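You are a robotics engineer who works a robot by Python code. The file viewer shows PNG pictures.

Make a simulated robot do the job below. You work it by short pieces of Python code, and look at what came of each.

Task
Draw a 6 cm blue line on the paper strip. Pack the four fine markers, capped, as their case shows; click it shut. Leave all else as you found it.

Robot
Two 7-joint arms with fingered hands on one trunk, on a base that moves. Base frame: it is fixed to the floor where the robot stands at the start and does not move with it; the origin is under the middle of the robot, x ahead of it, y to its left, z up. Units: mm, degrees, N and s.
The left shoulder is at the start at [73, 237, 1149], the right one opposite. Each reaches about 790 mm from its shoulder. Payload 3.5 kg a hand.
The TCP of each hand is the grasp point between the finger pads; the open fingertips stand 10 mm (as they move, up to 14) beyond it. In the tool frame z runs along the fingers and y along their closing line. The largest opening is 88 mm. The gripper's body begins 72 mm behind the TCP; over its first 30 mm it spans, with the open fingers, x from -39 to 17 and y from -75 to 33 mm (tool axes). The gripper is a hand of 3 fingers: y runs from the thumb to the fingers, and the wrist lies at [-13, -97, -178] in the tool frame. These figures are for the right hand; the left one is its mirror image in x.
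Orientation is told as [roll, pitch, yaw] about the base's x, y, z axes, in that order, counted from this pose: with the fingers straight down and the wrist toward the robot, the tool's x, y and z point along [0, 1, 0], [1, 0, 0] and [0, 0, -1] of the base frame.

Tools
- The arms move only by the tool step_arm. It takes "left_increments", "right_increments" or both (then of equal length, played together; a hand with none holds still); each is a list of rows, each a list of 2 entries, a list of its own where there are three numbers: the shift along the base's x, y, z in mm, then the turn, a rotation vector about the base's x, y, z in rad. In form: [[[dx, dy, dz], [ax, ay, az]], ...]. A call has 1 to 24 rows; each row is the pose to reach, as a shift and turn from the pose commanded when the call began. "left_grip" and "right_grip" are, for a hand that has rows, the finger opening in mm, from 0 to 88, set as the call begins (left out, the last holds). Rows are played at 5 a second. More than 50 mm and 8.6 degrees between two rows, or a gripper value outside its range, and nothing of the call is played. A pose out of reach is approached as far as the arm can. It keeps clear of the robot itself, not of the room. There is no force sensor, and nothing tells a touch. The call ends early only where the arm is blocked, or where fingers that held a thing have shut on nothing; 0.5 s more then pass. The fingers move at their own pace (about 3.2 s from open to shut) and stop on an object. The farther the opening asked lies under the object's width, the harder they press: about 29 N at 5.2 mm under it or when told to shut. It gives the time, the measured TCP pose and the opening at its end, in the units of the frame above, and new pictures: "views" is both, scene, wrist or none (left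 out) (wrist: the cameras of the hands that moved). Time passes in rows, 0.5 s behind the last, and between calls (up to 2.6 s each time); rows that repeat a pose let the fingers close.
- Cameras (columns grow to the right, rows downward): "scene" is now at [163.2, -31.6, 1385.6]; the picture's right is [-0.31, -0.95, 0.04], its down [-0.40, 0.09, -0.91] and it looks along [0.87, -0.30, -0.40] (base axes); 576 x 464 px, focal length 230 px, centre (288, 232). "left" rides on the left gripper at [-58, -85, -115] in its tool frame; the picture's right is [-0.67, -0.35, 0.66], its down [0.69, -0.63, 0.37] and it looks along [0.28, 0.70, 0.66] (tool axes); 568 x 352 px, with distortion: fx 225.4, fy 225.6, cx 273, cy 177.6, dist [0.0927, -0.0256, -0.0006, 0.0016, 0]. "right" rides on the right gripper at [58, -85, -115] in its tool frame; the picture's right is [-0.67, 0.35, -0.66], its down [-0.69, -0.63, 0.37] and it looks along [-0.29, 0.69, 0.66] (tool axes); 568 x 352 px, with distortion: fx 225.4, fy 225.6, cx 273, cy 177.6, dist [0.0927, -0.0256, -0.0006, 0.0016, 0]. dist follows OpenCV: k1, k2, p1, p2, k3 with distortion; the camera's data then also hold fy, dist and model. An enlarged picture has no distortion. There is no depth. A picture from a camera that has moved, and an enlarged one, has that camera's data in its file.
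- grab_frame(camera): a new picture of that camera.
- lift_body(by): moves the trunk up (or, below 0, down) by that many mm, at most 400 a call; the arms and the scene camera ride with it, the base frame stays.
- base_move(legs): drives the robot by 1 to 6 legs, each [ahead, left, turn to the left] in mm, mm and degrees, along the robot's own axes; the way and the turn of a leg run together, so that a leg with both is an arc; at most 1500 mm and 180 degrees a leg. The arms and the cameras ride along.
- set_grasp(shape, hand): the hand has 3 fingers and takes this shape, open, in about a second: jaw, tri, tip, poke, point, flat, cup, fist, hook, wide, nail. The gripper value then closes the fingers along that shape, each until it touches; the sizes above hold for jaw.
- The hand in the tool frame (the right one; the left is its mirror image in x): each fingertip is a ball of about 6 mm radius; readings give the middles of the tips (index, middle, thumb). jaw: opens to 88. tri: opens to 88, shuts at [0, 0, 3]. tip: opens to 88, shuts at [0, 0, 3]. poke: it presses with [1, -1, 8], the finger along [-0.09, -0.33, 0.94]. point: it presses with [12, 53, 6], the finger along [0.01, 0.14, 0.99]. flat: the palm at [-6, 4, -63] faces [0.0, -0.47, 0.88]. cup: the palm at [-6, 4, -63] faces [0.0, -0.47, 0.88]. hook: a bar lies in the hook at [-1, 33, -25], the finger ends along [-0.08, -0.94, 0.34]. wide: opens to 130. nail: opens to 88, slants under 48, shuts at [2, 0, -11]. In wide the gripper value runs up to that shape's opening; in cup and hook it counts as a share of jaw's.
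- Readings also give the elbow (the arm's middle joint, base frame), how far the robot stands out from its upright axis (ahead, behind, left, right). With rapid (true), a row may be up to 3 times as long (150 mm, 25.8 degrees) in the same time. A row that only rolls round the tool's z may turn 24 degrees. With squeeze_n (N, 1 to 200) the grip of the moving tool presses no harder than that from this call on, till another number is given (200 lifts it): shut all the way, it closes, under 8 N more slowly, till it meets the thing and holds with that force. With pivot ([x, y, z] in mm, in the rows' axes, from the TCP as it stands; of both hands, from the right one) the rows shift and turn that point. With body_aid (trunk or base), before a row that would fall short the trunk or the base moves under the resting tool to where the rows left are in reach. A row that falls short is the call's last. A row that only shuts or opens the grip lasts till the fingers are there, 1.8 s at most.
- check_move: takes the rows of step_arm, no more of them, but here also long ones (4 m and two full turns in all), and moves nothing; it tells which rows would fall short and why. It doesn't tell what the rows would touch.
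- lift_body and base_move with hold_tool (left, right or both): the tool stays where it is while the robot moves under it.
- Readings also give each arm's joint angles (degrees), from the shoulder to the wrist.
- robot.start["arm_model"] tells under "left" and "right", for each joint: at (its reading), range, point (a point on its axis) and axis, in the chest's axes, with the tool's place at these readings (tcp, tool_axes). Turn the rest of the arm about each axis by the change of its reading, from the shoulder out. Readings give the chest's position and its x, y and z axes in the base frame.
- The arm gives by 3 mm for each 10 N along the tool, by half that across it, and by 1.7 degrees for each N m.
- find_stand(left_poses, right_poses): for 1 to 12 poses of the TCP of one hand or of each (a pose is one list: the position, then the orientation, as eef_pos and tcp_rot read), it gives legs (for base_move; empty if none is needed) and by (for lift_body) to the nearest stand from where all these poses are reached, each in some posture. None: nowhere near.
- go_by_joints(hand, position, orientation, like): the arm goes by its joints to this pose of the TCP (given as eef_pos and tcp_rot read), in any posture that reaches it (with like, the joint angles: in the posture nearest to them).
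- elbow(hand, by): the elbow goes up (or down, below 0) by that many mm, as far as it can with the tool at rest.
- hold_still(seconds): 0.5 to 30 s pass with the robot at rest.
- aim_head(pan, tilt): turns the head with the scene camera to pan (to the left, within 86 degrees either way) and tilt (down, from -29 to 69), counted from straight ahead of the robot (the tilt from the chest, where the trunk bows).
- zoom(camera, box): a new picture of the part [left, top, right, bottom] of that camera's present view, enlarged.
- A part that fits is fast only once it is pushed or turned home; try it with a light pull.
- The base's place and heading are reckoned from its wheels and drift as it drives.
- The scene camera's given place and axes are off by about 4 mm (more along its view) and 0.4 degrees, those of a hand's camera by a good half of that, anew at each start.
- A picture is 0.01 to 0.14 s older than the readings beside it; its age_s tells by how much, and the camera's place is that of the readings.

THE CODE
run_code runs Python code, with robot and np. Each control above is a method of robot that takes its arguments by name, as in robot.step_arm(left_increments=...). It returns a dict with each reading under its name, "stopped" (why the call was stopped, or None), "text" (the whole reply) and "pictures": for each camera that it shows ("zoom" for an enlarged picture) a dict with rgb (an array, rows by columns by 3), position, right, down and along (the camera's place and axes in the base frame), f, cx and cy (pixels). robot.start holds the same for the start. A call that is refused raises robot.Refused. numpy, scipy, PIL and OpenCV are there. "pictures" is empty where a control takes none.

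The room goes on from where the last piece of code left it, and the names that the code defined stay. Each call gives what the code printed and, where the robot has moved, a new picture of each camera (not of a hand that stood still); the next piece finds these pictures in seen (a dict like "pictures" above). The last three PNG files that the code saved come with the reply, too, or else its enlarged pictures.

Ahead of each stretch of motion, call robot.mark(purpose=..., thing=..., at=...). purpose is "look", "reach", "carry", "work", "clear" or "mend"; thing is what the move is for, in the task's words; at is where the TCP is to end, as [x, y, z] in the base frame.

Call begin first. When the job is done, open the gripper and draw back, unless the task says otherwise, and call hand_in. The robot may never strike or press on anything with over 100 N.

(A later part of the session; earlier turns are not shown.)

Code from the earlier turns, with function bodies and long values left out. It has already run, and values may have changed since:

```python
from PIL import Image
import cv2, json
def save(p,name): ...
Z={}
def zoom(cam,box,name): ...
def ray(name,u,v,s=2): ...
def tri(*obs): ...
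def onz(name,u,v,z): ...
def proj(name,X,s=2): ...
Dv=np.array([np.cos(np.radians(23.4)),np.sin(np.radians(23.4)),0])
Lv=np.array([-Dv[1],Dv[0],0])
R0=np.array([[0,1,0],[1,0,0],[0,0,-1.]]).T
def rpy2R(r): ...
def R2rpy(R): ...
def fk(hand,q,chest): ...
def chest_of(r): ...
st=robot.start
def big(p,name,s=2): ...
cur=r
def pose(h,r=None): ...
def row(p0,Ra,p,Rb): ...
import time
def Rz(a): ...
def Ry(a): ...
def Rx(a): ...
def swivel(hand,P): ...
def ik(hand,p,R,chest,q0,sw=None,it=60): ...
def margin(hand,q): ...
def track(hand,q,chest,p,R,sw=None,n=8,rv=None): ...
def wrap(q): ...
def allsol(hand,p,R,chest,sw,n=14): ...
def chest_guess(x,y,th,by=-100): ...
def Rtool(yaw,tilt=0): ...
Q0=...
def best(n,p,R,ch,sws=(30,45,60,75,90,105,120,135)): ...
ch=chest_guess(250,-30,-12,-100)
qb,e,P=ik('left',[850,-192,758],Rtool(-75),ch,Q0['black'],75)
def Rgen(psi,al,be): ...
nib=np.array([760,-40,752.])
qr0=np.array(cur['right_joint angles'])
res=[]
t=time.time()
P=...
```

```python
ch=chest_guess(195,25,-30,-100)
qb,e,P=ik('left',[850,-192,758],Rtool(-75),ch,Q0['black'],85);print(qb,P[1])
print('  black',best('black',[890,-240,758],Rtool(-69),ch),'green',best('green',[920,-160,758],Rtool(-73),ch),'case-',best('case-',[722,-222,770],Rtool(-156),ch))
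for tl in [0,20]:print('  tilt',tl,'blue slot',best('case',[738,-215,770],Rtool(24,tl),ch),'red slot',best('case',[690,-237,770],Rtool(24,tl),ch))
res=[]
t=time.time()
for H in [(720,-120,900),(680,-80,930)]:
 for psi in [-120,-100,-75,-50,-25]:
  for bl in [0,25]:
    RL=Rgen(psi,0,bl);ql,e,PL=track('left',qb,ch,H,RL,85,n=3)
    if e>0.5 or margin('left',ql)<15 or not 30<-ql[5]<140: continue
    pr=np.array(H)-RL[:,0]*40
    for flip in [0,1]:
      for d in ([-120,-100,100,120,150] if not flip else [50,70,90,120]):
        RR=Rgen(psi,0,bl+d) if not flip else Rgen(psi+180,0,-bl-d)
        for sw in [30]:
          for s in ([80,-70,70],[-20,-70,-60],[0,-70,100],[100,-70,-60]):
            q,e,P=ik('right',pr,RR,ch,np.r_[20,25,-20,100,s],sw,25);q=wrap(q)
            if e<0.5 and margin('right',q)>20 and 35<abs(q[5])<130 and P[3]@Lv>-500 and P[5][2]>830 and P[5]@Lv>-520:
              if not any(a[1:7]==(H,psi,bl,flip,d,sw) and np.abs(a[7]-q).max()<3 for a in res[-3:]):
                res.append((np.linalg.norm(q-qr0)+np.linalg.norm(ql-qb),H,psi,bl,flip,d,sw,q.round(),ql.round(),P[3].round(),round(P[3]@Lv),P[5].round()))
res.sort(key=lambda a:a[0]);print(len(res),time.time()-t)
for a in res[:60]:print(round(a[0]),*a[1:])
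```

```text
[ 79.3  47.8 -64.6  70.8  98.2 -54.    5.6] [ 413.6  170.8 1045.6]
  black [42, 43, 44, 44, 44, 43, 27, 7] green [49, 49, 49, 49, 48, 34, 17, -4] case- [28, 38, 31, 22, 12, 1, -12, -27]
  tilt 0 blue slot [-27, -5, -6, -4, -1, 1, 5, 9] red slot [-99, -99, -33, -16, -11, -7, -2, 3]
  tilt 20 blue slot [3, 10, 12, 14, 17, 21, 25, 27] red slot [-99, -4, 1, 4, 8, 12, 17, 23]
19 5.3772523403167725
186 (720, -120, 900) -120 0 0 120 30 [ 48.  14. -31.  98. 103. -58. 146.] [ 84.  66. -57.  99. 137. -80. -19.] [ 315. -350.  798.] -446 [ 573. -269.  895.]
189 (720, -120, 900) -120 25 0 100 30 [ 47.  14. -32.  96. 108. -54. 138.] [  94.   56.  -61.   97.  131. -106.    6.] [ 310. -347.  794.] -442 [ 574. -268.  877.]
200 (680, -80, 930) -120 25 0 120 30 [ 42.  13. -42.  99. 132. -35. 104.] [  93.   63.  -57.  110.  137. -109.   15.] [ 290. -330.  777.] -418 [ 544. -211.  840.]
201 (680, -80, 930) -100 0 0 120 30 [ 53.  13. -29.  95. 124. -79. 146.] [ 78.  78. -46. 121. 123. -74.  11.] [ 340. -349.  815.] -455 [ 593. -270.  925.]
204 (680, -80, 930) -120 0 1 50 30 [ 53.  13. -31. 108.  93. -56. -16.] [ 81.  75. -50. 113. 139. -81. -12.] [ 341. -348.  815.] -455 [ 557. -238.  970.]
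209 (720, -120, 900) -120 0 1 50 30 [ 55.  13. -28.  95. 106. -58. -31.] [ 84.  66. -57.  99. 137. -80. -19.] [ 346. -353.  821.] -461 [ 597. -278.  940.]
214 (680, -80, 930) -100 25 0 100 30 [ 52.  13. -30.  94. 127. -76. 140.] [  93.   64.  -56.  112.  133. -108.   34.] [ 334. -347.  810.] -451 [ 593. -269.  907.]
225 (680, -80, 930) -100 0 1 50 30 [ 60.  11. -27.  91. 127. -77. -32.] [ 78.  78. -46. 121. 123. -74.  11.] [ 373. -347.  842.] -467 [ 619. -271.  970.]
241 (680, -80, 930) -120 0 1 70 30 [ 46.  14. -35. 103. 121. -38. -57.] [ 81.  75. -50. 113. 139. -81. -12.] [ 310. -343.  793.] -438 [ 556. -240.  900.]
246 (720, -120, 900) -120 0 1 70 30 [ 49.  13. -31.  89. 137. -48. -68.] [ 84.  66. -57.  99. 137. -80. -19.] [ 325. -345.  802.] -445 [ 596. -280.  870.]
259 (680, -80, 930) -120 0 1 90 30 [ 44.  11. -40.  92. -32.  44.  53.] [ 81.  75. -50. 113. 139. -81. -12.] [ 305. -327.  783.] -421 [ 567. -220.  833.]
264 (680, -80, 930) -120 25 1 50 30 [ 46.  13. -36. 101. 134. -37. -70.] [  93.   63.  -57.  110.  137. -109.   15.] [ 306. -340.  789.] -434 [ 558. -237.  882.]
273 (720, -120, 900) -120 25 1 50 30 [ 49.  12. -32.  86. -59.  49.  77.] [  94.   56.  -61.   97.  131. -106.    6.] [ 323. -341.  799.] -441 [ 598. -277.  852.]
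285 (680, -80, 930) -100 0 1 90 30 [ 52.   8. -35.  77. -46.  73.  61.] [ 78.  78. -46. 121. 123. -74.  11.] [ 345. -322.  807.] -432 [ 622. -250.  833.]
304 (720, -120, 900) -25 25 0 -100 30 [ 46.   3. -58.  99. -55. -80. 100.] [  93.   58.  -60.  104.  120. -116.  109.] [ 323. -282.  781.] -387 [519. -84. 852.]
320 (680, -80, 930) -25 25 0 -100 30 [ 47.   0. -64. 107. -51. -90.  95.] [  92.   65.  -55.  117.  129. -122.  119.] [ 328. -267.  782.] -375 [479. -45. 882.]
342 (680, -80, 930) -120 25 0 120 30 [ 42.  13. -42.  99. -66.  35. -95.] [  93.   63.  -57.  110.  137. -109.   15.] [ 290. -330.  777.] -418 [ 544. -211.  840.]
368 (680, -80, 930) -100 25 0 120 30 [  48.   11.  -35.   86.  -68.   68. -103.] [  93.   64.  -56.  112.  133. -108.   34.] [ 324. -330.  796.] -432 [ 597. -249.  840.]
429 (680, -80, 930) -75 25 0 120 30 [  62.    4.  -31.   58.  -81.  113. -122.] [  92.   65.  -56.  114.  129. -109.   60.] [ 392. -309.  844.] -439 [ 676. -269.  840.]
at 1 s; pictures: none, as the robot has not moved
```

```python
def hline(name,u,v):
    c,d=ray(name,u,v);return c[:2],d[:2]/np.linalg.norm(d[:2])
def x2(a,b):
    t=np.linalg.solve(np.c_[a[1],-b[1]],b[0]-a[0]);return a[0]+a[1]*t[0]
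for a,b in [(('s1',320,60),('r1',940,45)),(('l2',25,228),('r1',940,45))]:
    c=x2(hline(*a),hline(*b));print(c,c@Dv[:2],c@Lv[:2])
H=np.array([720,-120,900.]);RL=Rgen(-120,0,0);RR=Rgen(-120,0,125)
pr=H-RL[:,0]*40
for sw in [20,30,45,60,80]:
    q,e,P=ik('right',pr,RR,ch,[48,14,-31,98,103,-58,146],sw);print(sw,q,P[3],P[3]@Lv)
pw=pr-Dv*130+np.array([0,0,20])
for sw in [20,30,45,60,80]:
    q,e,P=ik('right',pw,RR,ch,[48,14,-31,98,103,-58,146],sw);print('wait',sw,q,P[3],P[3]@Lv)
qw,e,P=ik('right',pw,RR,ch,[48,14,-31,98,103,-58,146],30)
c0=chest_of(cur)
for s in np.linspace(0,1,11):
    t,R,P,A=fk('right',qr0+(qw-qr0)*s,c0);print(round(s,1),t,'l:',np.array([P[3]@Lv,P[4]@Lv,P[5]@Lv,t@Lv]),'d',round(t@Dv),P[3])
```

```text
[1145.  -185.5] 977.1027158229857 -625.0066483654239
[1142.4 -185.9] 974.6382052110407 -624.3267912074472
20 [ 43.3   7.7 -25.6  95.8 104.5 -62.8 140.5] [ 307.3 -314.9  780.7] -411.0116285739242
30 [ 46.6  14.1 -32.1  96.  108.2 -53.7 137.6] [ 310.3 -346.9  794.3] -441.55459833427864
45 [ 52.9  22.8 -42.8  96.4 116.4 -40.2 130.7] [ 318.9 -389.5  823.9] -484.1148403435934
60 [ 60.8  30.2 -54.6  96.7 131.4 -27.9 117.4] [ 332.3 -423.1  862.9] -520.2398165981837
80 [ 73.9  36.9 -72.4  97.2 179.6 -18.1  74.5] [ 356.2 -449.5  924.9] -554.023436960302
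wait 20 [ 26.2  16.4 -16.8 122.5 108.9 -74.2 152.7] [ 206.2 -333.2  753.5] -387.64040199780385
wait 30 [ 28.8  24.5 -22.2 122.7 109.7 -63.2 149. ] [ 202.5 -372.3  769.7] -422.1310900599935
wait 45 [ 34.5  36.1 -31.3 123.  112.9 -47.2 142.1] [ 204.  -425.8  805. ] -471.74661695912454
wait 60 [ 42.5  46.5 -42.6 123.5 120.8 -31.8 131.1] [ 213.8 -469.7  851.2] -515.9839606320221
wait 80 [ 58.3  57.3 -62.5 124.1 159.4 -15.7  90.2] [ 239.6 -508.4  924.8] -561.712476075359
0.0 [ 432.1 -354.4  946.6] l: [-535.7 -533.1 -470.  -496.8] d 256 [ 109.3 -536.4 1178.4]
0.1 [ 431.9 -312.8  932.7] l: [-539.9 -534.1 -464.8 -458.6] d 272 [ 117.8 -537.3 1141. ]
0.2 [ 431.1 -269.3  925.5] l: [-539.6 -531.  -456.8 -418.3] d 289 [ 127.  -533.  1103.9]
0.3 [ 429.5 -225.   925. ] l: [-535.  -523.8 -445.9 -377.1] d 305 [ 136.8 -523.7 1067.8]
0.4 [ 426.8 -181.2  930.7] l: [-525.9 -512.4 -432.3 -335.8] d 320 [ 146.7 -509.6 1033.3]
0.5 [ 422.8 -138.7  942.2] l: [-512.6 -497.  -416.  -295.3] d 333 [ 156.7 -490.7 1001. ]
0.6 [417.5 -98.4 958.9] l: [-495.1 -477.8 -397.2 -256.1] d 344 [ 166.3 -467.5  971.4]
0.7 [410.7 -60.8 980. ] l: [-473.8 -455.1 -376.2 -218.9] d 353 [ 175.4 -440.4  945.1]
0.8 [ 402.3  -26.2 1004.9] l: [-448.9 -429.1 -353.1 -183.9] d 359 [ 183.5 -409.8  922.4]
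0.9 [ 392.3    4.9 1033.1] l: [-420.8 -400.3 -328.3 -151.3] d 362 [ 190.4 -376.2  903.6]
1.0 [ 380.5   32.4 1063.9] l: [-390.  -369.  -302.1 -121.4] d 362 [ 195.8 -340.2  889.2]
at 1 s; pictures: none, as the robot has not moved
```

```python
def to_now(p): return Rz(30)@(np.array(p,float)-np.array([195,25,0]))+np.array([4,0,100])
pl=to_now([830,-170,975]);Rl=Rz(30)@Rtool(-75)
ql0=np.array(cur['left_joint angles'])
ql,e,P=ik('left',pl,Rl,c0,qb,95);print(pl,ql,e,P[3])
for s in np.linspace(0,1,6):
    t,R,P,A=fk('left',ql0+(ql-ql0)*s,c0);print(round(s,1),t,P[3],P[5])
prw=to_now(pw);Rrw=Rz(30)@RR
qw,e,P=ik('right',prw,Rrw,c0,qw,30);print(prw,R2rpy(Rrw),qw,e)
for s in np.linspace(0,1,11):
    t,R,P,A=fk('right',qr0+(qw-qr0)*s,c0);print(round(s,1),t,'l:',np.array([P[3]@Lv,P[4]@Lv,P[5]@Lv,t@Lv]),'d',round(t@Dv),P[3])
```

```text
[ 651.4  148.6 1075. ] [100.4  52.9 -75.8  65.5 126.4 -69.8   7. ] 0.0003402769420335901 [ 341.7  363.2 1219.5]
0.0 [ 553.1   68.7 1060. ] [305.4 119.3 996.3] [ 456.3   81.4 1237.9]
0.2 [ 566.4   -1.2 1094.7] [ 342.2  164.8 1032.2] [ 458.6   37.9 1262.1]
0.4 [ 566.8  -29.2 1082.4] [ 366.   212.5 1076.8] [ 477.4   19.3 1258. ]
0.6 [ 577.9   -7.  1057.2] [ 374.6  261.9 1126.1] [ 515.8   41.4 1244.3]
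0.8 [ 606.7   54.3 1050.2] [ 366.6  312.6 1175.3] [ 561.6  111.6 1239.6]
1.0 [ 651.4  148.6 1075. ] [ 341.7  363.2 1219.5] [ 591.9  226.1 1252.9]
[ 413.7   32.6 1020. ] [180.  55.  90.] [ 28.1  22.1 -22.2 112.3 115.3 -65.8 144.6] 0.04089678111448632
0.0 [ 432.1 -354.4  946.6] l: [-535.7 -533.1 -470.  -496.8] d 256 [ 109.3 -536.4 1178.4]
0.1 [ 434.1 -317.8  930.6] l: [-539.9 -535.8 -469.6 -464.1] d 272 [ 117.9 -537.2 1139.7]
0.2 [ 435.9 -278.4  920.3] l: [-539.3 -534.  -466.  -428.6] d 289 [ 127.1 -532.7 1101.3]
0.3 [ 437.1 -237.3  915.7] l: [-534.  -527.6 -459.  -391.4] d 307 [ 136.7 -522.7 1063.9]
0.4 [ 437.6 -195.5  916.7] l: [-524.  -516.7 -448.5 -353.2] d 324 [ 146.5 -507.6 1028.3]
0.5 [ 437.1 -153.9  923.1] l: [-509.4 -501.3 -434.5 -314.8] d 340 [ 156.1 -487.5  995.1]
0.6 [ 435.5 -113.1  934.4] l: [-490.5 -481.5 -416.9 -276.7] d 355 [ 165.3 -462.9  964.9]
0.7 [432.5 -73.6 950.2] l: [-467.5 -457.6 -395.9 -239.3] d 368 [ 173.7 -434.2  938.1]
0.8 [428.  -36.  969.9] l: [-440.8 -430.  -371.5 -203. ] d 378 [ 181.2 -401.9  915.3]
0.9 [421.7  -0.5 993.3] l: [-410.8 -399.  -344.2 -168. ] d 387 [ 187.2 -366.6  896.8]
1.0 [ 413.6   32.6 1020. ] l: [-378.1 -365.  -314.1 -134.4] d 393 [ 191.8 -329.   882.9]
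at 1 s; pictures: none, as the robot has not moved
```

```python
def show(r,hands=('left','right')):
    global cur
    if 'left_eef_pos' in r: cur=r
    print('t',r.get('clock'),'stopped:',r['stopped'])
    for h in hands:
        e=np.array(r[h+'_elbow'])
        print(' ',h,r[h+'_eef_pos'],r[h+'_tcp_rot'],'w',r[h+'_gripper_width'],'q',r[h+'_joint angles'],'elb',r[h+'_elbow'],'l',round(e@Lv),'sw',round(swivel(h,fk(h,r[h+'_joint angles'],chest_of(r))[2])),'tips',r[h+'_fingertips'])
    print('  chest',r['chest position'],r['chest axes'][0],'base',r['robot x, y, heading'],r['stands out'])
    extra=[l for l in r['text'].split('\n') if l.split(':')[0] not in robot.start]
    if extra:print(extra)
L=lambda v:[float(x) for x in v]
robot.mark(purpose='reach',thing='blue marker',at=L(pl))
r=robot.go_by_joints(hand='left',position=L(pl),orientation=L(R2rpy(Rl)),like=L(ql));show(r)
if not r['stopped']:
    robot.mark(purpose='reach',thing='cap of the blue marker',at=L(prw))
    r=robot.go_by_joints(hand='right',position=L(prw),orientation=L(R2rpy(Rrw)),like=L(qw));show(r)
if not r['stopped']:
    robot.mark(purpose='reach',thing='blue marker',at=L(pl-[0,0,100]))
    r=robot.lift_body(by=-100);show(r)
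big(robot.grab_frame(camera='scene')['pictures']['scene'],'S2')
```

```text
t 4.2 stopped: None
  left [652.6, 149.4, 1074.4] [0.0, 0.1, -45.1] w 87.6 q [101.3, 53.9, -77.3, 66.9, 127.1, -68.9, 7.0] elb [337.8, 366.1, 1222.3] l 202 sw 96 tips [[-4.2, 48.9, 1.8], [9.6, 49.8, 3.1], [0.2, -49.6, 1.0]]
  right [434.9, -355.7, 943.6] [0.0, 0.2, 0.1] w 87.5 q [18.4, 98.2, -17.3, 129.2, 78.2, -63.0, 72.3] elb [108.1, -537.3, 1176.2] l -536 sw 101 tips [[4.8, 49.7, 2.5], [-9.1, 50.5, 3.7], [0.0, -50.2, 1.3]]
  chest [18.3, -0.3, 1144.6] [0.9892, 0.0002, -0.1465] base [3.8, -0.3, -0.1] [708.0, 258.0, 435.0, 608.0]
t 7.3 stopped: None
  left [651.6, 150.6, 1074.6] [-0.1, 0.1, -45.1] w 87.6 q [101.1, 53.9, -77.3, 67.1, 127.0, -68.7, 6.9] elb [339.7, 368.0, 1228.2] l 203 sw 96 tips [[-4.2, 48.9, 1.8], [9.6, 49.8, 3.1], [0.2, -49.6, 1.0]]
  right [413.2, 32.8, 1020.1] [180.0, 55.0, 89.7] w 87.6 q [103.1, 50.2, -123.6, 114.5, 60.3, 52.5, 171.8] elb [345.8, -357.3, 1210.7] l -465 sw 131 tips [[4.8, 49.7, 2.5], [-9.1, 50.5, 3.7], [0.0, -50.2, 1.3]]
  chest [16.9, 1.3, 1147.6] [0.9895, 0.0, -0.1447] base [3.8, -0.3, -0.1] [708.0, 258.0, 436.0, 430.0]
t 9.1 stopped: None
  left [649.4, 149.9, 977.2] [-0.1, 0.0, -45.0] w 87.6 q [96.3, 59.1, -51.7, 82.2, 115.3, -85.3, 24.5] elb [372.1, 395.3, 1065.3] l 215 sw 77 tips [[-4.2, 48.9, 1.8], [9.6, 49.8, 3.1], [0.2, -49.6, 1.0]]
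  right [412.3, 32.4, 922.4] [179.8, 55.2, 90.1] w 87.6 q [100.2, 61.9, -108.2, 126.4, 62.9, 34.2, 172.5] elb [366.1, -408.6, 1058.2] l -520 sw 115 tips [[4.8, 49.7, 2.5], [-9.1, 50.5, 3.7], [0.0, -50.2, 1.3]]
  chest [60.4, 0.6, 1035.3] [0.9572, 0.0, -0.2893] base [3.8, -0.3, -0.1] [706.0, 258.0, 470.0, 482.0]
at 9 s; pictures: scene, right, left, S2.png
```

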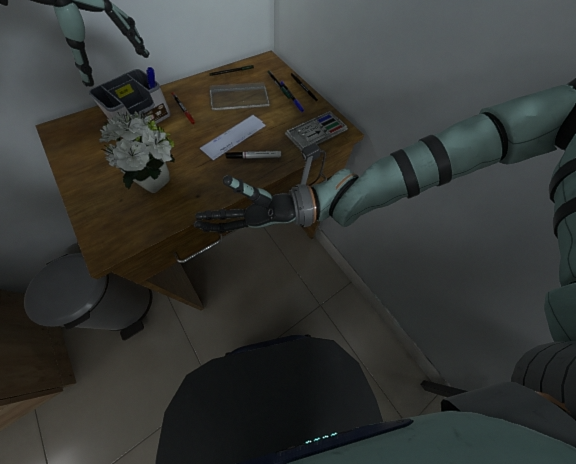

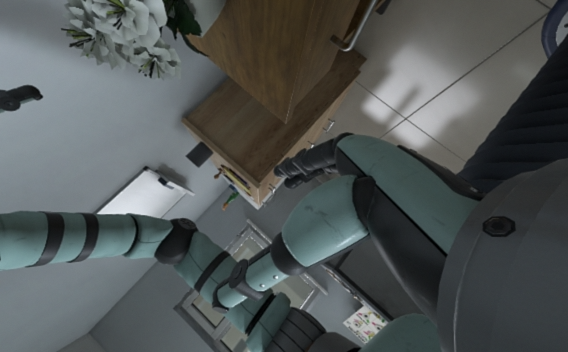

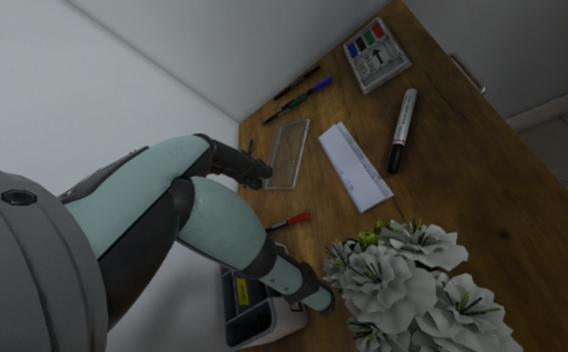

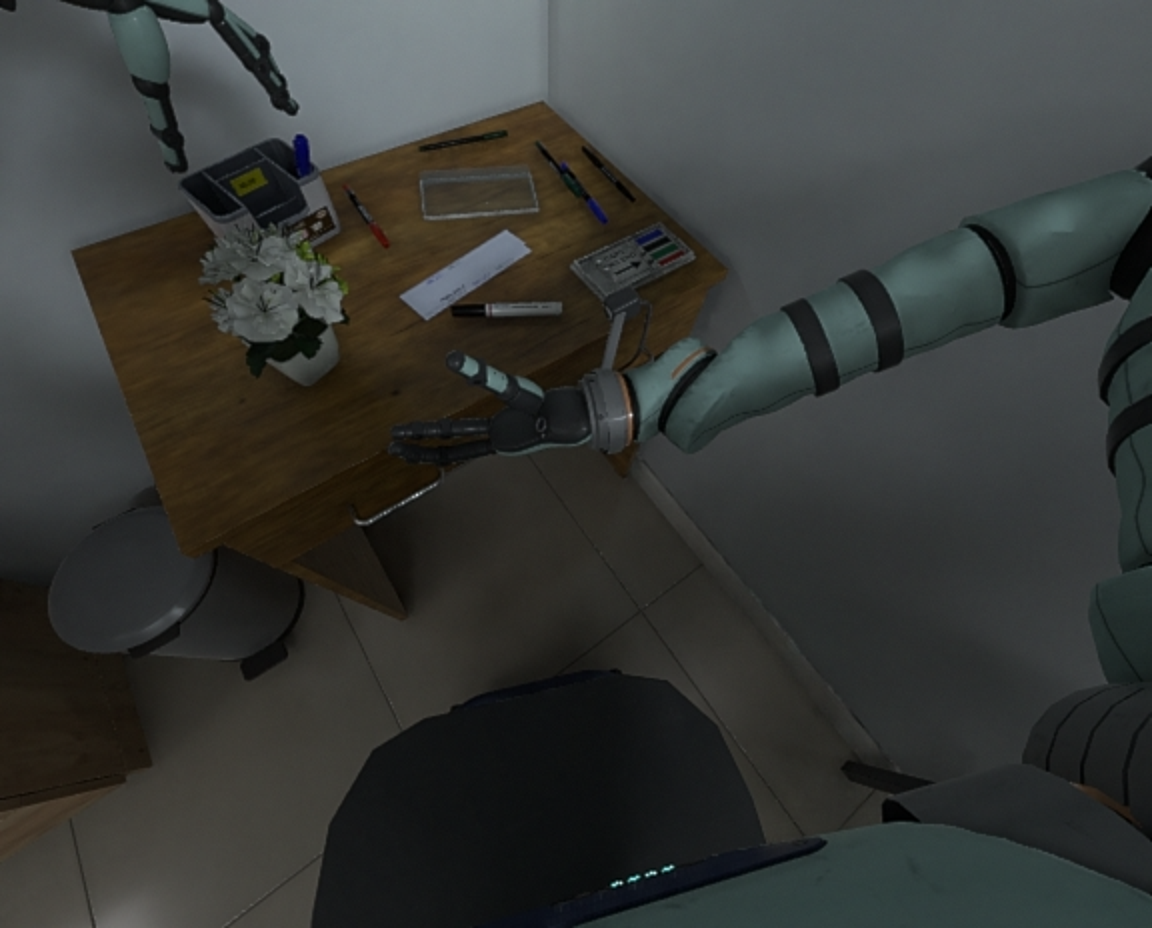

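```python
Z['S2']=seen['scene'];print(Z['S2']['position'])
for a,b in [((341,848),(330,828)),((384,778),(373,750)),((668,709),(667,682)),((716,748),(717,723))]:print(tri(('S1',*a),('S2',*b)))
for h in [100,200,300]:print(onz('S2',455,707,h),onz('S2',615,670,h))
c0=chest_of(cur);q1=np.array(cur['right_joint angles'])
p,R=pose('right')
qw,e,P=ik('right',p,R,c0,qw,30);print(qw)
for s in np.linspace(0,1,11):
    t,R,P,A=fk('right',q1+(qw-q1)*s,c0);print(round(s,1),t,'l:',np.array([P[3]@Lv,P[4]@Lv,P[5]@Lv,t@Lv]),'d',round(t@Dv),P[3])
zoom('scene',[70,55,230,200],'s8');zoom('left',[200,180,568,352],'l6')
p=seen['right'];im=np.clip((p['rgb']/255.)**0.6*280,0,255).astype(np.uint8);Image.fromarray(im).resize((1136,704),Image.BICUBIC).save('r2.png')
```

```text
[ 214.5  -16.6 1207.4]
(array([118.7, 266. , 535.6]), array([15.1, 15.1]))
(array([186.3, 215.8, 531.8]), array([12.7, 12.7]))
(array([ 185.9, -183.8,  551.4]), array([10.9, 10.9]))
(array([ 121.1, -251.4,  497.6]), array([12.1, 12.1]))
[209. 176. 100.] [ 210.4 -172.8  100. ]
[209.5 158.6 200. ] [ 210.8 -158.7  200. ]
[210.  141.2 300. ] [ 211.2 -144.6  300. ]
[ 31.3  24.9 -20.5 124.  109.8 -64.5 152.2]
0.0 [409.4  34.7 924. ] l: [-517.7 -461.8 -310.9 -130.7] d 390 [ 367.5 -405.1 1060. ]
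0.1 [397.4  61.2 914.5] l: [-512.7 -448.8 -284.3 -101.7] d 389 [ 373.5 -397.1 1027.9]
0.2 [386.4  83.6 910.3] l: [-506.4 -436.  -261.3  -76.7] d 388 [ 374.6 -389.7  994.3]
0.3 [377.7 101.1 910.8] l: [-498.5 -423.9 -243.1  -57.2] d 387 [ 370.7 -382.8  960. ]
0.4 [372.4 112.8 915.1] l: [-489.1 -413.  -231.2  -44.4] d 387 [ 361.9 -376.3  925.7]
0.5 [371.3 118.  921.6] l: [-477.9 -403.4 -226.5  -39.2] d 388 [ 348.  -370.1  892.3]
0.6 [374.6 116.  928.5] l: [-465.  -395.4 -229.6  -42.4] d 390 [ 329.5 -364.1  860.5]
0.7 [381.8 106.3 933.8] l: [-450.3 -388.9 -240.7  -54. ] d 393 [ 306.4 -358.1  830.9]
0.8 [391.7  89.  935.5] l: [-433.8 -383.8 -259.2  -73.9] d 395 [ 279.2 -351.9  804.2]
0.9 [402.6  64.1 932.1] l: [-415.5 -379.7 -284.3 -101. ] d 395 [ 248.3 -345.3  781. ]
1.0 [412.3  32.4 922.4] l: [-395.2 -375.9 -314.2 -134. ] d 391 [ 214.2 -338.   761.7]
at 9 s; pictures: s8.png, l6.png, r2.png
```

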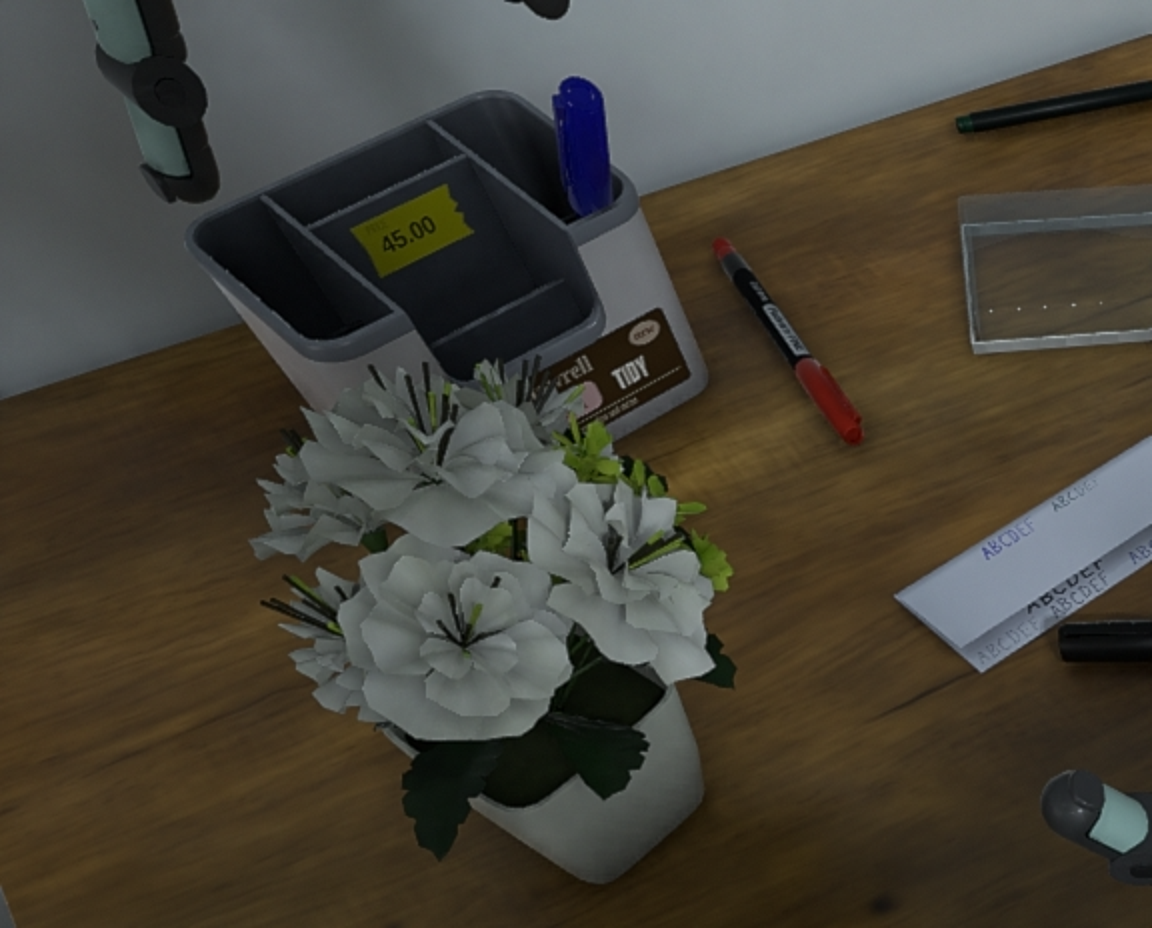

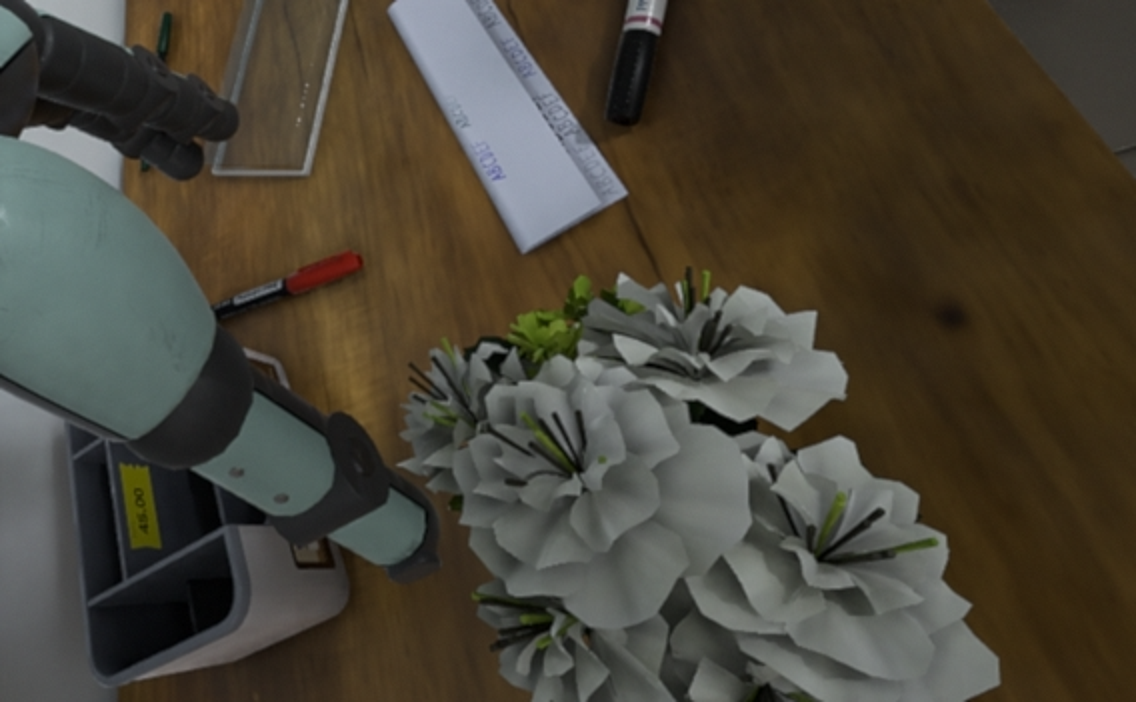

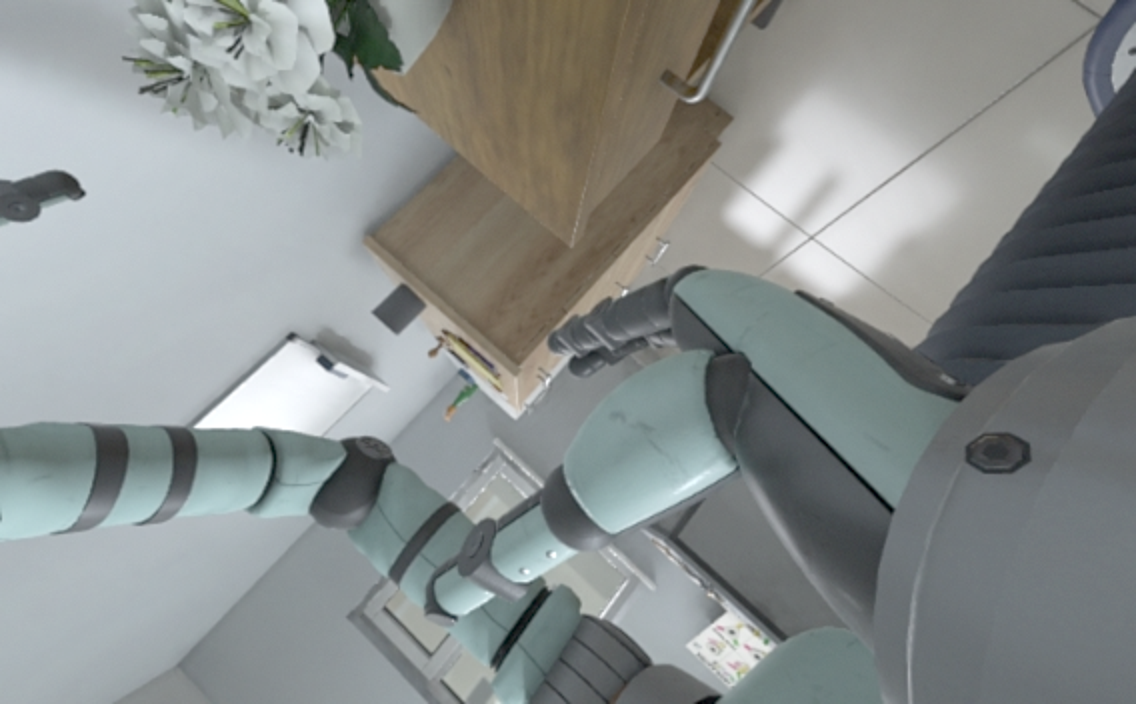

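```python
print('flowerA',tri(('s8',463,648),('l6',820,560)),'flowerB',tri(('s8',616,568),('l6',697,352)),'flowerC',tri(('s8',425,440),('l6',575,470)))
print('tidy',tri(('s8',264,197),('l6',88,605)),tri(('s8',402,312),('l6',228,527)),'base',onz('s8',706,385,749),onz('l6',345,600,749))
Z['r2']=seen['right']
print('blue pen',tri(('s8',590,205),('l3',160,655)))
p,R=pose('right')
qw,e,P=ik('right',p,R,c0,qw,35);print(qw,P[3])
robot.mark(purpose='reach',thing='cap of the blue marker',at=L(p))
try:
    r=robot.go_by_joints(hand='right',position=L(p),orientation=L(R2rpy(R)),like=L(qw));show(r)
except robot.Refused as ex: print(ex)
```

```text
flowerA (array([570.4, 180.5, 868.9]), array([1.8, 1.8])) flowerB (array([595.1, 139.8, 870. ]), array([1.5, 1.5])) flowerC (array([609.4, 174.3, 906.5]), array([1.5, 1.5]))
tidy (array([830.1, 281.8, 842.1]), array([1.1, 1.1])) (array([760.7, 229.2, 841.6]), array([1., 1.])) base [834.4 163.6 749. ] [761.1 258.2 749. ]
blue pen (array([822.2, 171.3, 835.7]), array([1., 1.]))
[ 32.9  28.9 -23.3 124.1 110.4 -59.1 150.2] [ 222.7 -354.6  772.3]
t 11.2 stopped: None
  left [651.2, 150.0, 975.0] [-0.2, 0.1, -45.1] w 87.6 q [96.2, 58.9, -51.8, 81.8, 115.3, -85.2, 24.2] elb [372.4, 397.7, 1062.7] l 217 sw 77 tips [[-4.2, 48.9, 1.8], [9.6, 49.8, 3.1], [0.2, -49.6, 1.0]]
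  right [412.3, 33.6, 922.1] [179.5, 55.2, 89.7] w 87.6 q [62.3, 59.6, -63.0, 126.6, 160.3, -13.5, 90.6] elb [309.4, -443.5, 926.4] l -530 sw 82 tips [[4.8, 49.7, 2.5], [-9.1, 50.5, 3.7], [0.0, -50.2, 1.3]]
  chest [60.8, 0.7, 1034.5] [0.9569, 0.0, -0.2903] base [3.8, -0.3, -0.1] [708.0, 258.0, 470.0, 506.0]
at 11 s; pictures: scene
```

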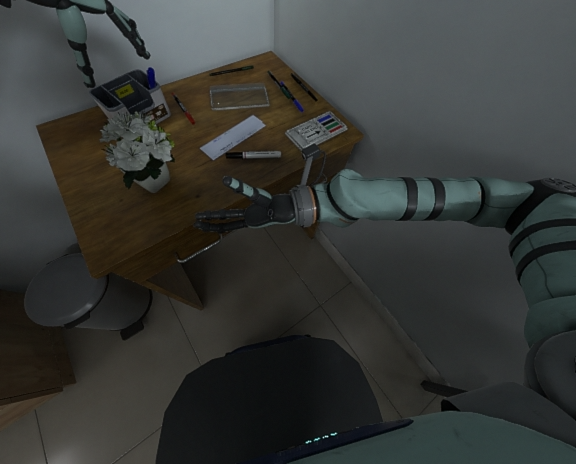

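```python
r=robot.elbow(hand='right',by=-160);show(r)
```

```text
t 12.8 stopped: None
  left [651.1, 150.2, 975.0] [-0.2, 0.1, -45.1] w 87.6 q [96.2, 58.9, -51.8, 81.8, 115.3, -85.3, 24.2] elb [372.4, 397.7, 1062.7] l 217 sw 77 tips [[-4.2, 48.9, 1.8], [9.6, 49.8, 3.1], [0.2, -49.6, 1.0]]
  right [412.4, 33.3, 922.2] [179.5, 55.2, 89.7] w 87.6 q [32.2, 26.9, -22.2, 125.1, 108.5, -61.3, 152.4] elb [217.9, -347.7, 767.5] l -406 sw 32 tips [[4.8, 49.7, 2.5], [-9.1, 50.5, 3.7], [0.0, -50.2, 1.3]]
  chest [60.5, 1.0, 1034.5] [0.957, -0.0002, -0.2901] base [3.8, -0.3, -0.1] [708.0, 258.0, 470.0, 419.0]
at 13 s; pictures: scene
```

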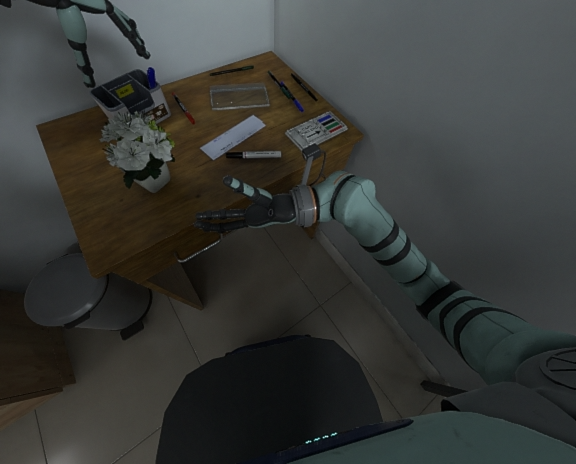

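```python
VIEWS=[]
def tiles(cam,boxes,tag):
    ps=[robot.zoom(camera=cam,box=[int(v) for v in b])['pictures']['zoom'] for b in boxes]
    VIEWS.append(dict(cam=cam,tag=tag,tiles=ps,state=dict(cur),stand=STAND));return ps
STAND=0
tiles('scene',[[x,y,x+96,y+77] for x in (165,255) for y in (45,110)],'S2')
tiles('left',[[x,y,x+130,y+81] for x in (240,350) for y in (5,80,155)],'L2')
robot.mark(purpose='reach',thing='blue marker',at=[830,-170,975])
r=robot.base_move(legs=[[180,72,-30]]);show(r)
big(r['pictures']['scene'],'S3');Z['S3']=r['pictures']['scene']
```

```text
t 14.8 stopped: None
  left [823.5, -180.9, 976.1] [0.0, 0.0, -75.7] w 87.6 q [96.3, 59.0, -51.8, 82.0, 115.3, -85.3, 24.3] elb [716.1, 173.8, 1063.2] l -125 sw 77 tips [[-4.2, 48.9, 1.8], [9.6, 49.8, 3.1], [0.2, -49.6, 1.0]]
  right [558.7, -159.9, 923.8] [179.3, 55.3, 58.7] w 87.6 q [32.2, 27.0, -22.3, 125.3, 108.5, -61.1, 152.3] elb [198.8, -388.4, 764.9] l -435 sw 33 tips [[4.8, 49.7, 2.5], [-9.1, 50.5, 3.7], [0.0, -50.2, 1.3]]
  chest [241.1, -7.9, 1033.5] [0.8225, -0.4901, -0.2888] base [192.0, 20.6, -30.9] [706.0, 264.0, 470.0, 420.0]
at 15 s; pictures: scene, right, left, S3.png
```

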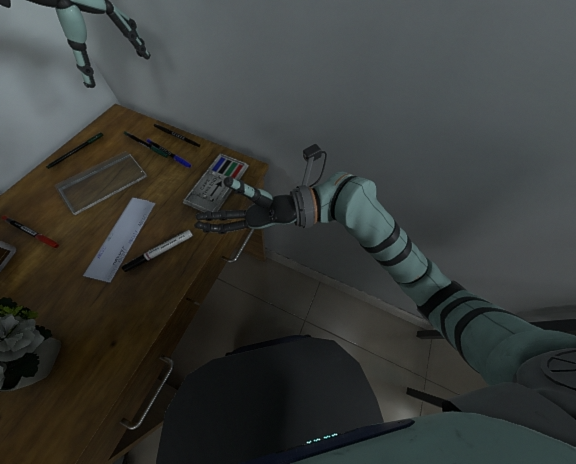

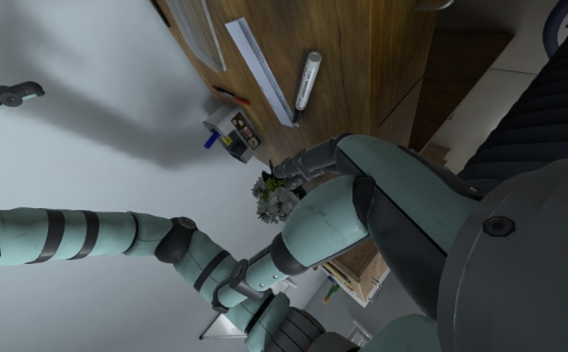

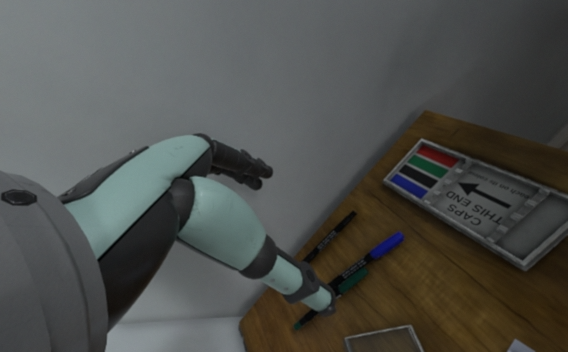

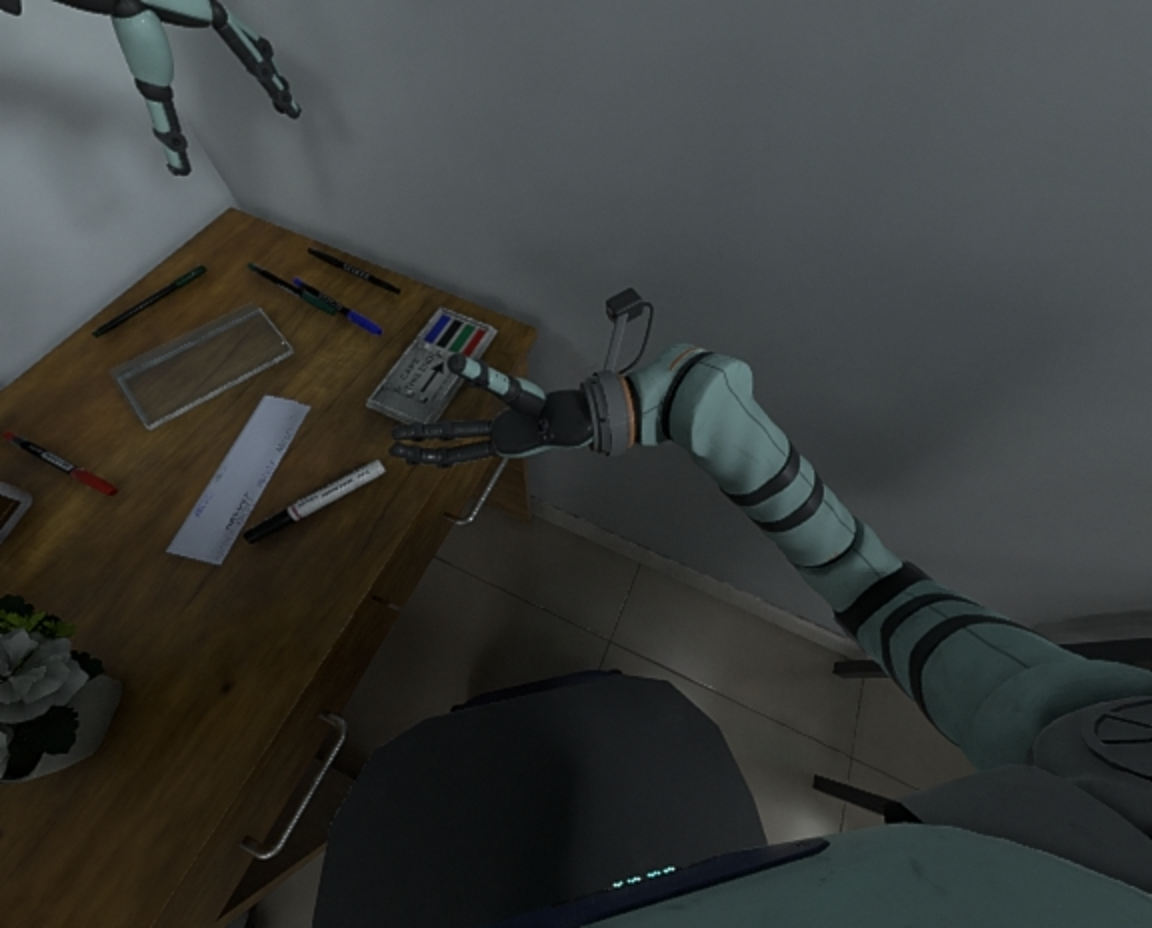

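```python
STAND=1
tiles('scene',[[x,y,x+96,y+77] for x,y in [(0,190),(40,140),(115,110),(170,140),(70,200),(130,200),(60,260)]],'S3')
tiles('left',[[x,y,x+130,y+81] for x,y in [(370,120),(438,170),(438,230),(290,200),(340,260),(438,270),(260,270)]],'L3')
tiles('right',[[x,y,x+130,y+81] for x,y in [(150,0),(270,0),(190,70),(300,60)]],'R3')
print(onz('S3',817,783,0),onz('S3',836,668,0),onz('S2',845,770,0),[onz('S3',1050,640,h) for h in (300,450,700)])
def gam(name,g=0.55):
    p=Z[name];im=np.clip((p['rgb']/255.)**g*290,0,255).astype(np.uint8);Image.fromarray(im).resize((im.shape[1]*2,im.shape[0]*2),Image.BICUBIC).save(name+'.png')
zoom('scene',[380,280,576,440],'s9');gam('s9')
zoom('left',[310,215,420,300],'l7');gam('l7')
zoom('left',[375,130,568,275],'l8');gam('l8')
```

```text
[-198.9 -421.1    0. ] [ -94.1 -657.2   -0. ] [ -97.5 -654.4    0. ] [array([-244.2, -884.3,  300. ]), array([-143.5, -754.8,  450. ]), array([  24.3, -539. ,  700. ])]
at 15 s; pictures: s9.png, l7.png, l8.png
```

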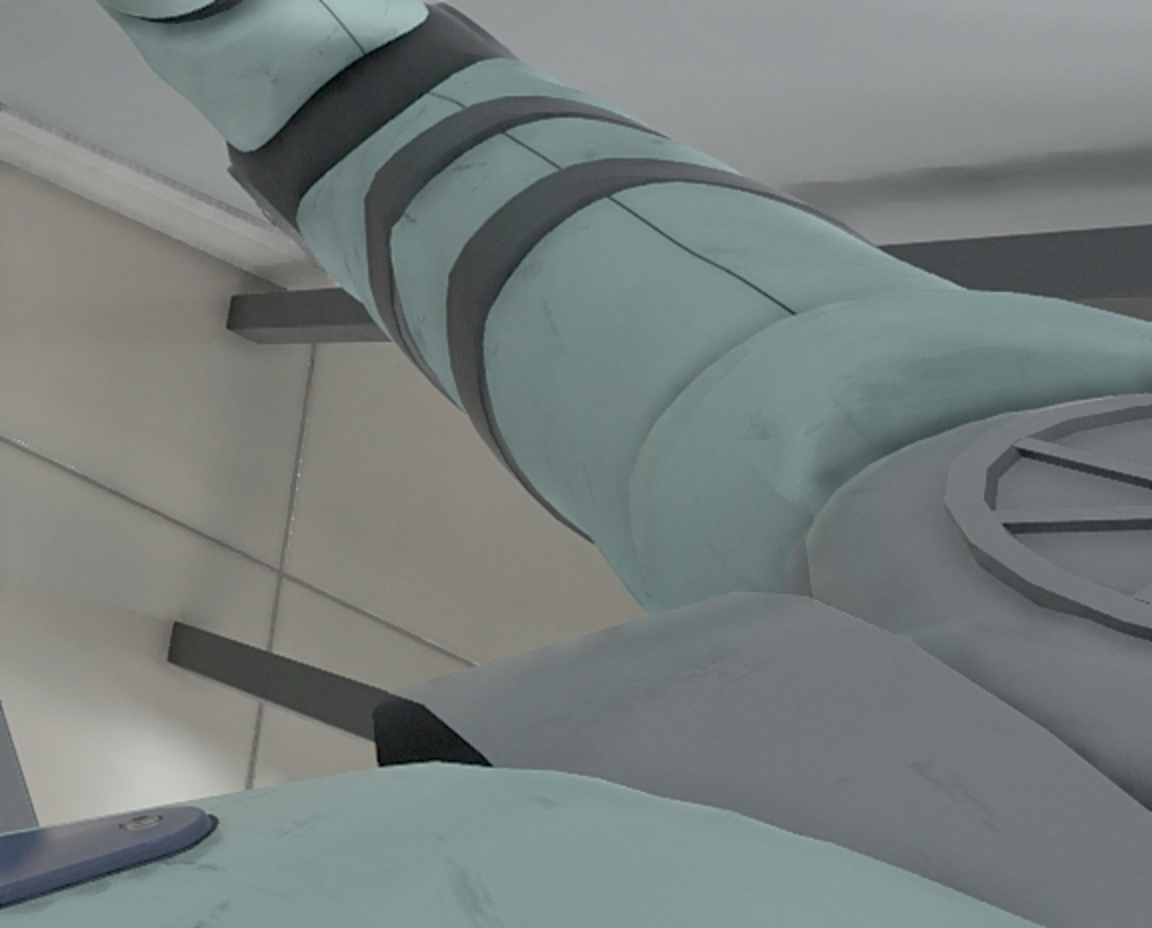

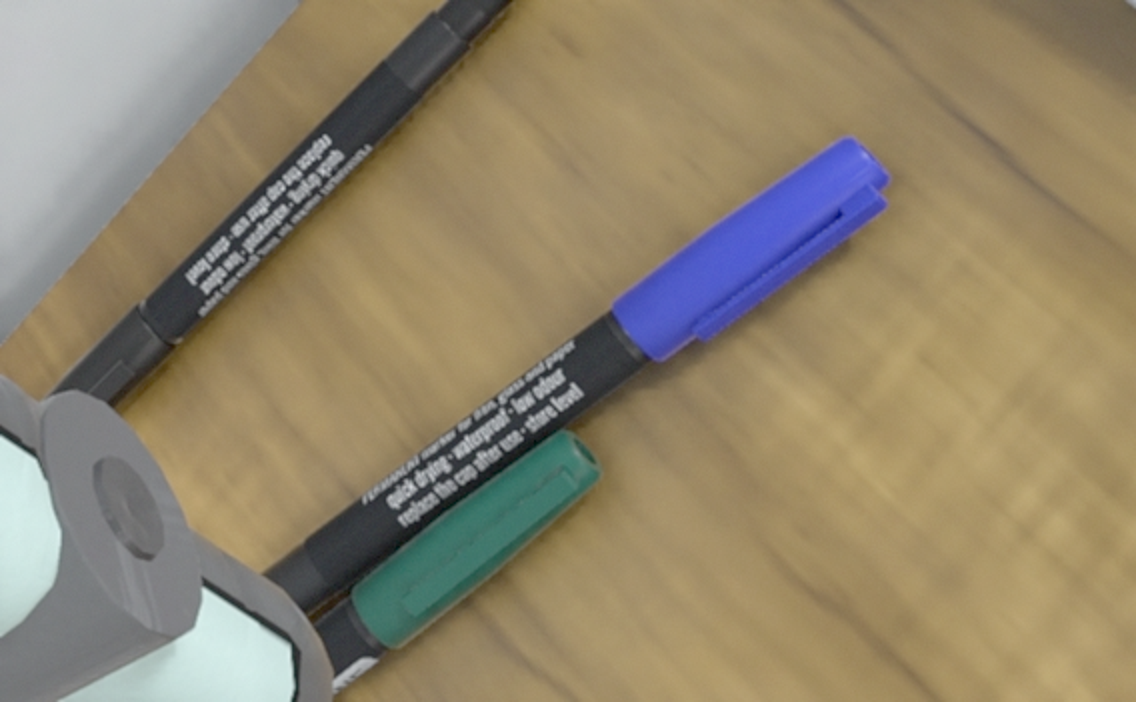

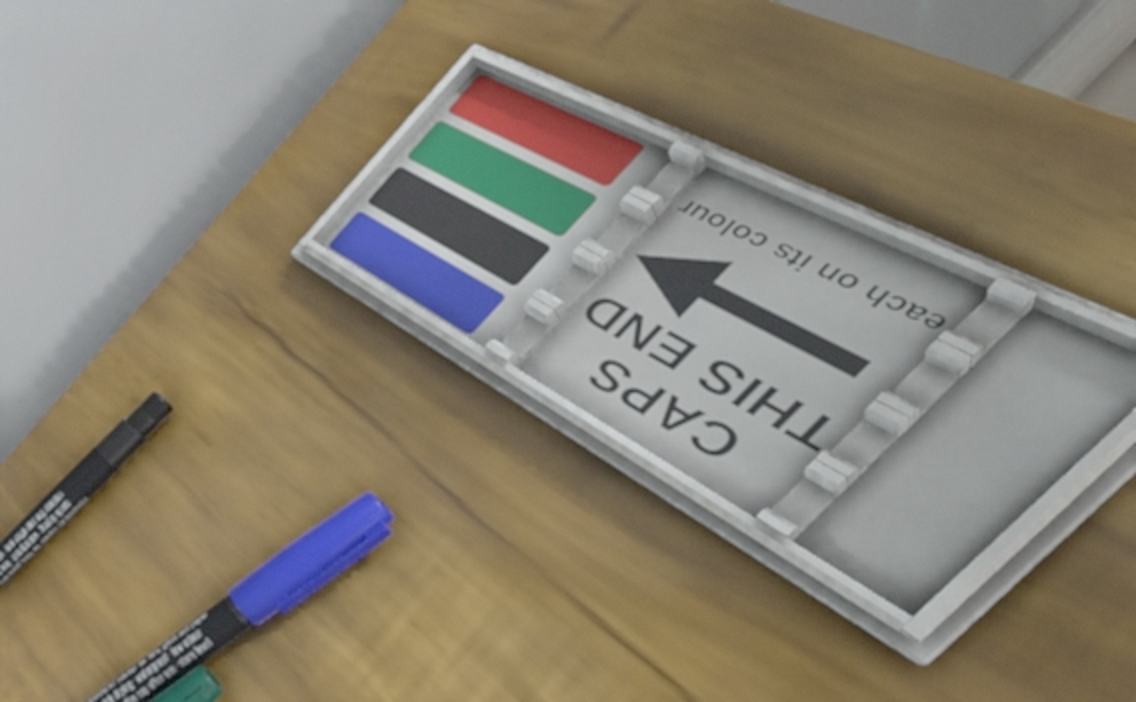

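```python
VIEWS.insert(0,dict(cam='scene',tag='S0',tiles=[Z[k] for k in ('s1','s2','s3','s4')],state=dict(st),stand=0))
VIEWS.insert(1,dict(cam='left',tag='L0',tiles=[Z[k] for k in ('l1','l2','l3','l4')],state=dict(st),stand=0))
VIEWS.insert(2,dict(cam='right',tag='R0',tiles=[Z['r1']],state=dict(st),stand=0))
RES=0.5
def grid(z,d0=960,d1=480,l0=-100,l1=-610,res=RES):
    dd=np.arange(d0,d1,-res);ll=np.arange(l0,l1,-res)
    return dd[:,None,None]*Dv+ll[None,:,None]*Lv+np.array([0,0,z])
def rect(ts,G):
    out=np.zeros(G.shape,np.float32);wt=np.zeros(G.shape[:2],np.float32)
    for p in ts:
        uv=(proj(p,G,1)-0.5).astype(np.float32);h,w=p['rgb'].shape[:2]
        m=np.clip(np.minimum(np.minimum(uv[...,0],w-1-uv[...,0]),np.minimum(uv[...,1],h-1-uv[...,1])),0,40)*((G-p['position'])@p['along']>0)
        out+=cv2.remap(p['rgb'].astype(np.float32),uv[...,0],uv[...,1],cv2.INTER_LINEAR)*m[...,None];wt+=m
    return out/np.maximum(wt,1e-6)[...,None],wt>0
G=grid(749)
for v in VIEWS: v['rect'],v['mask']=rect(v['tiles'],G)
def g8(a,g=0.6): return np.clip((np.clip(a,0,255)/255.)**g*280,0,255).astype(np.uint8)
ims=[cv2.resize(g8(v['rect']),None,fx=0.45,fy=0.45,interpolation=cv2.INTER_AREA) for v in VIEWS]
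print([v['tag'] for v in VIEWS])
Image.fromarray(np.vstack([np.hstack(ims[:4]),np.hstack(ims[4:8])])).save('rects.png')
```

```text
['S0', 'L0', 'R0', 'S2', 'L2', 'S3', 'L3', 'R3']
at 15 s; pictures: rects.png
```

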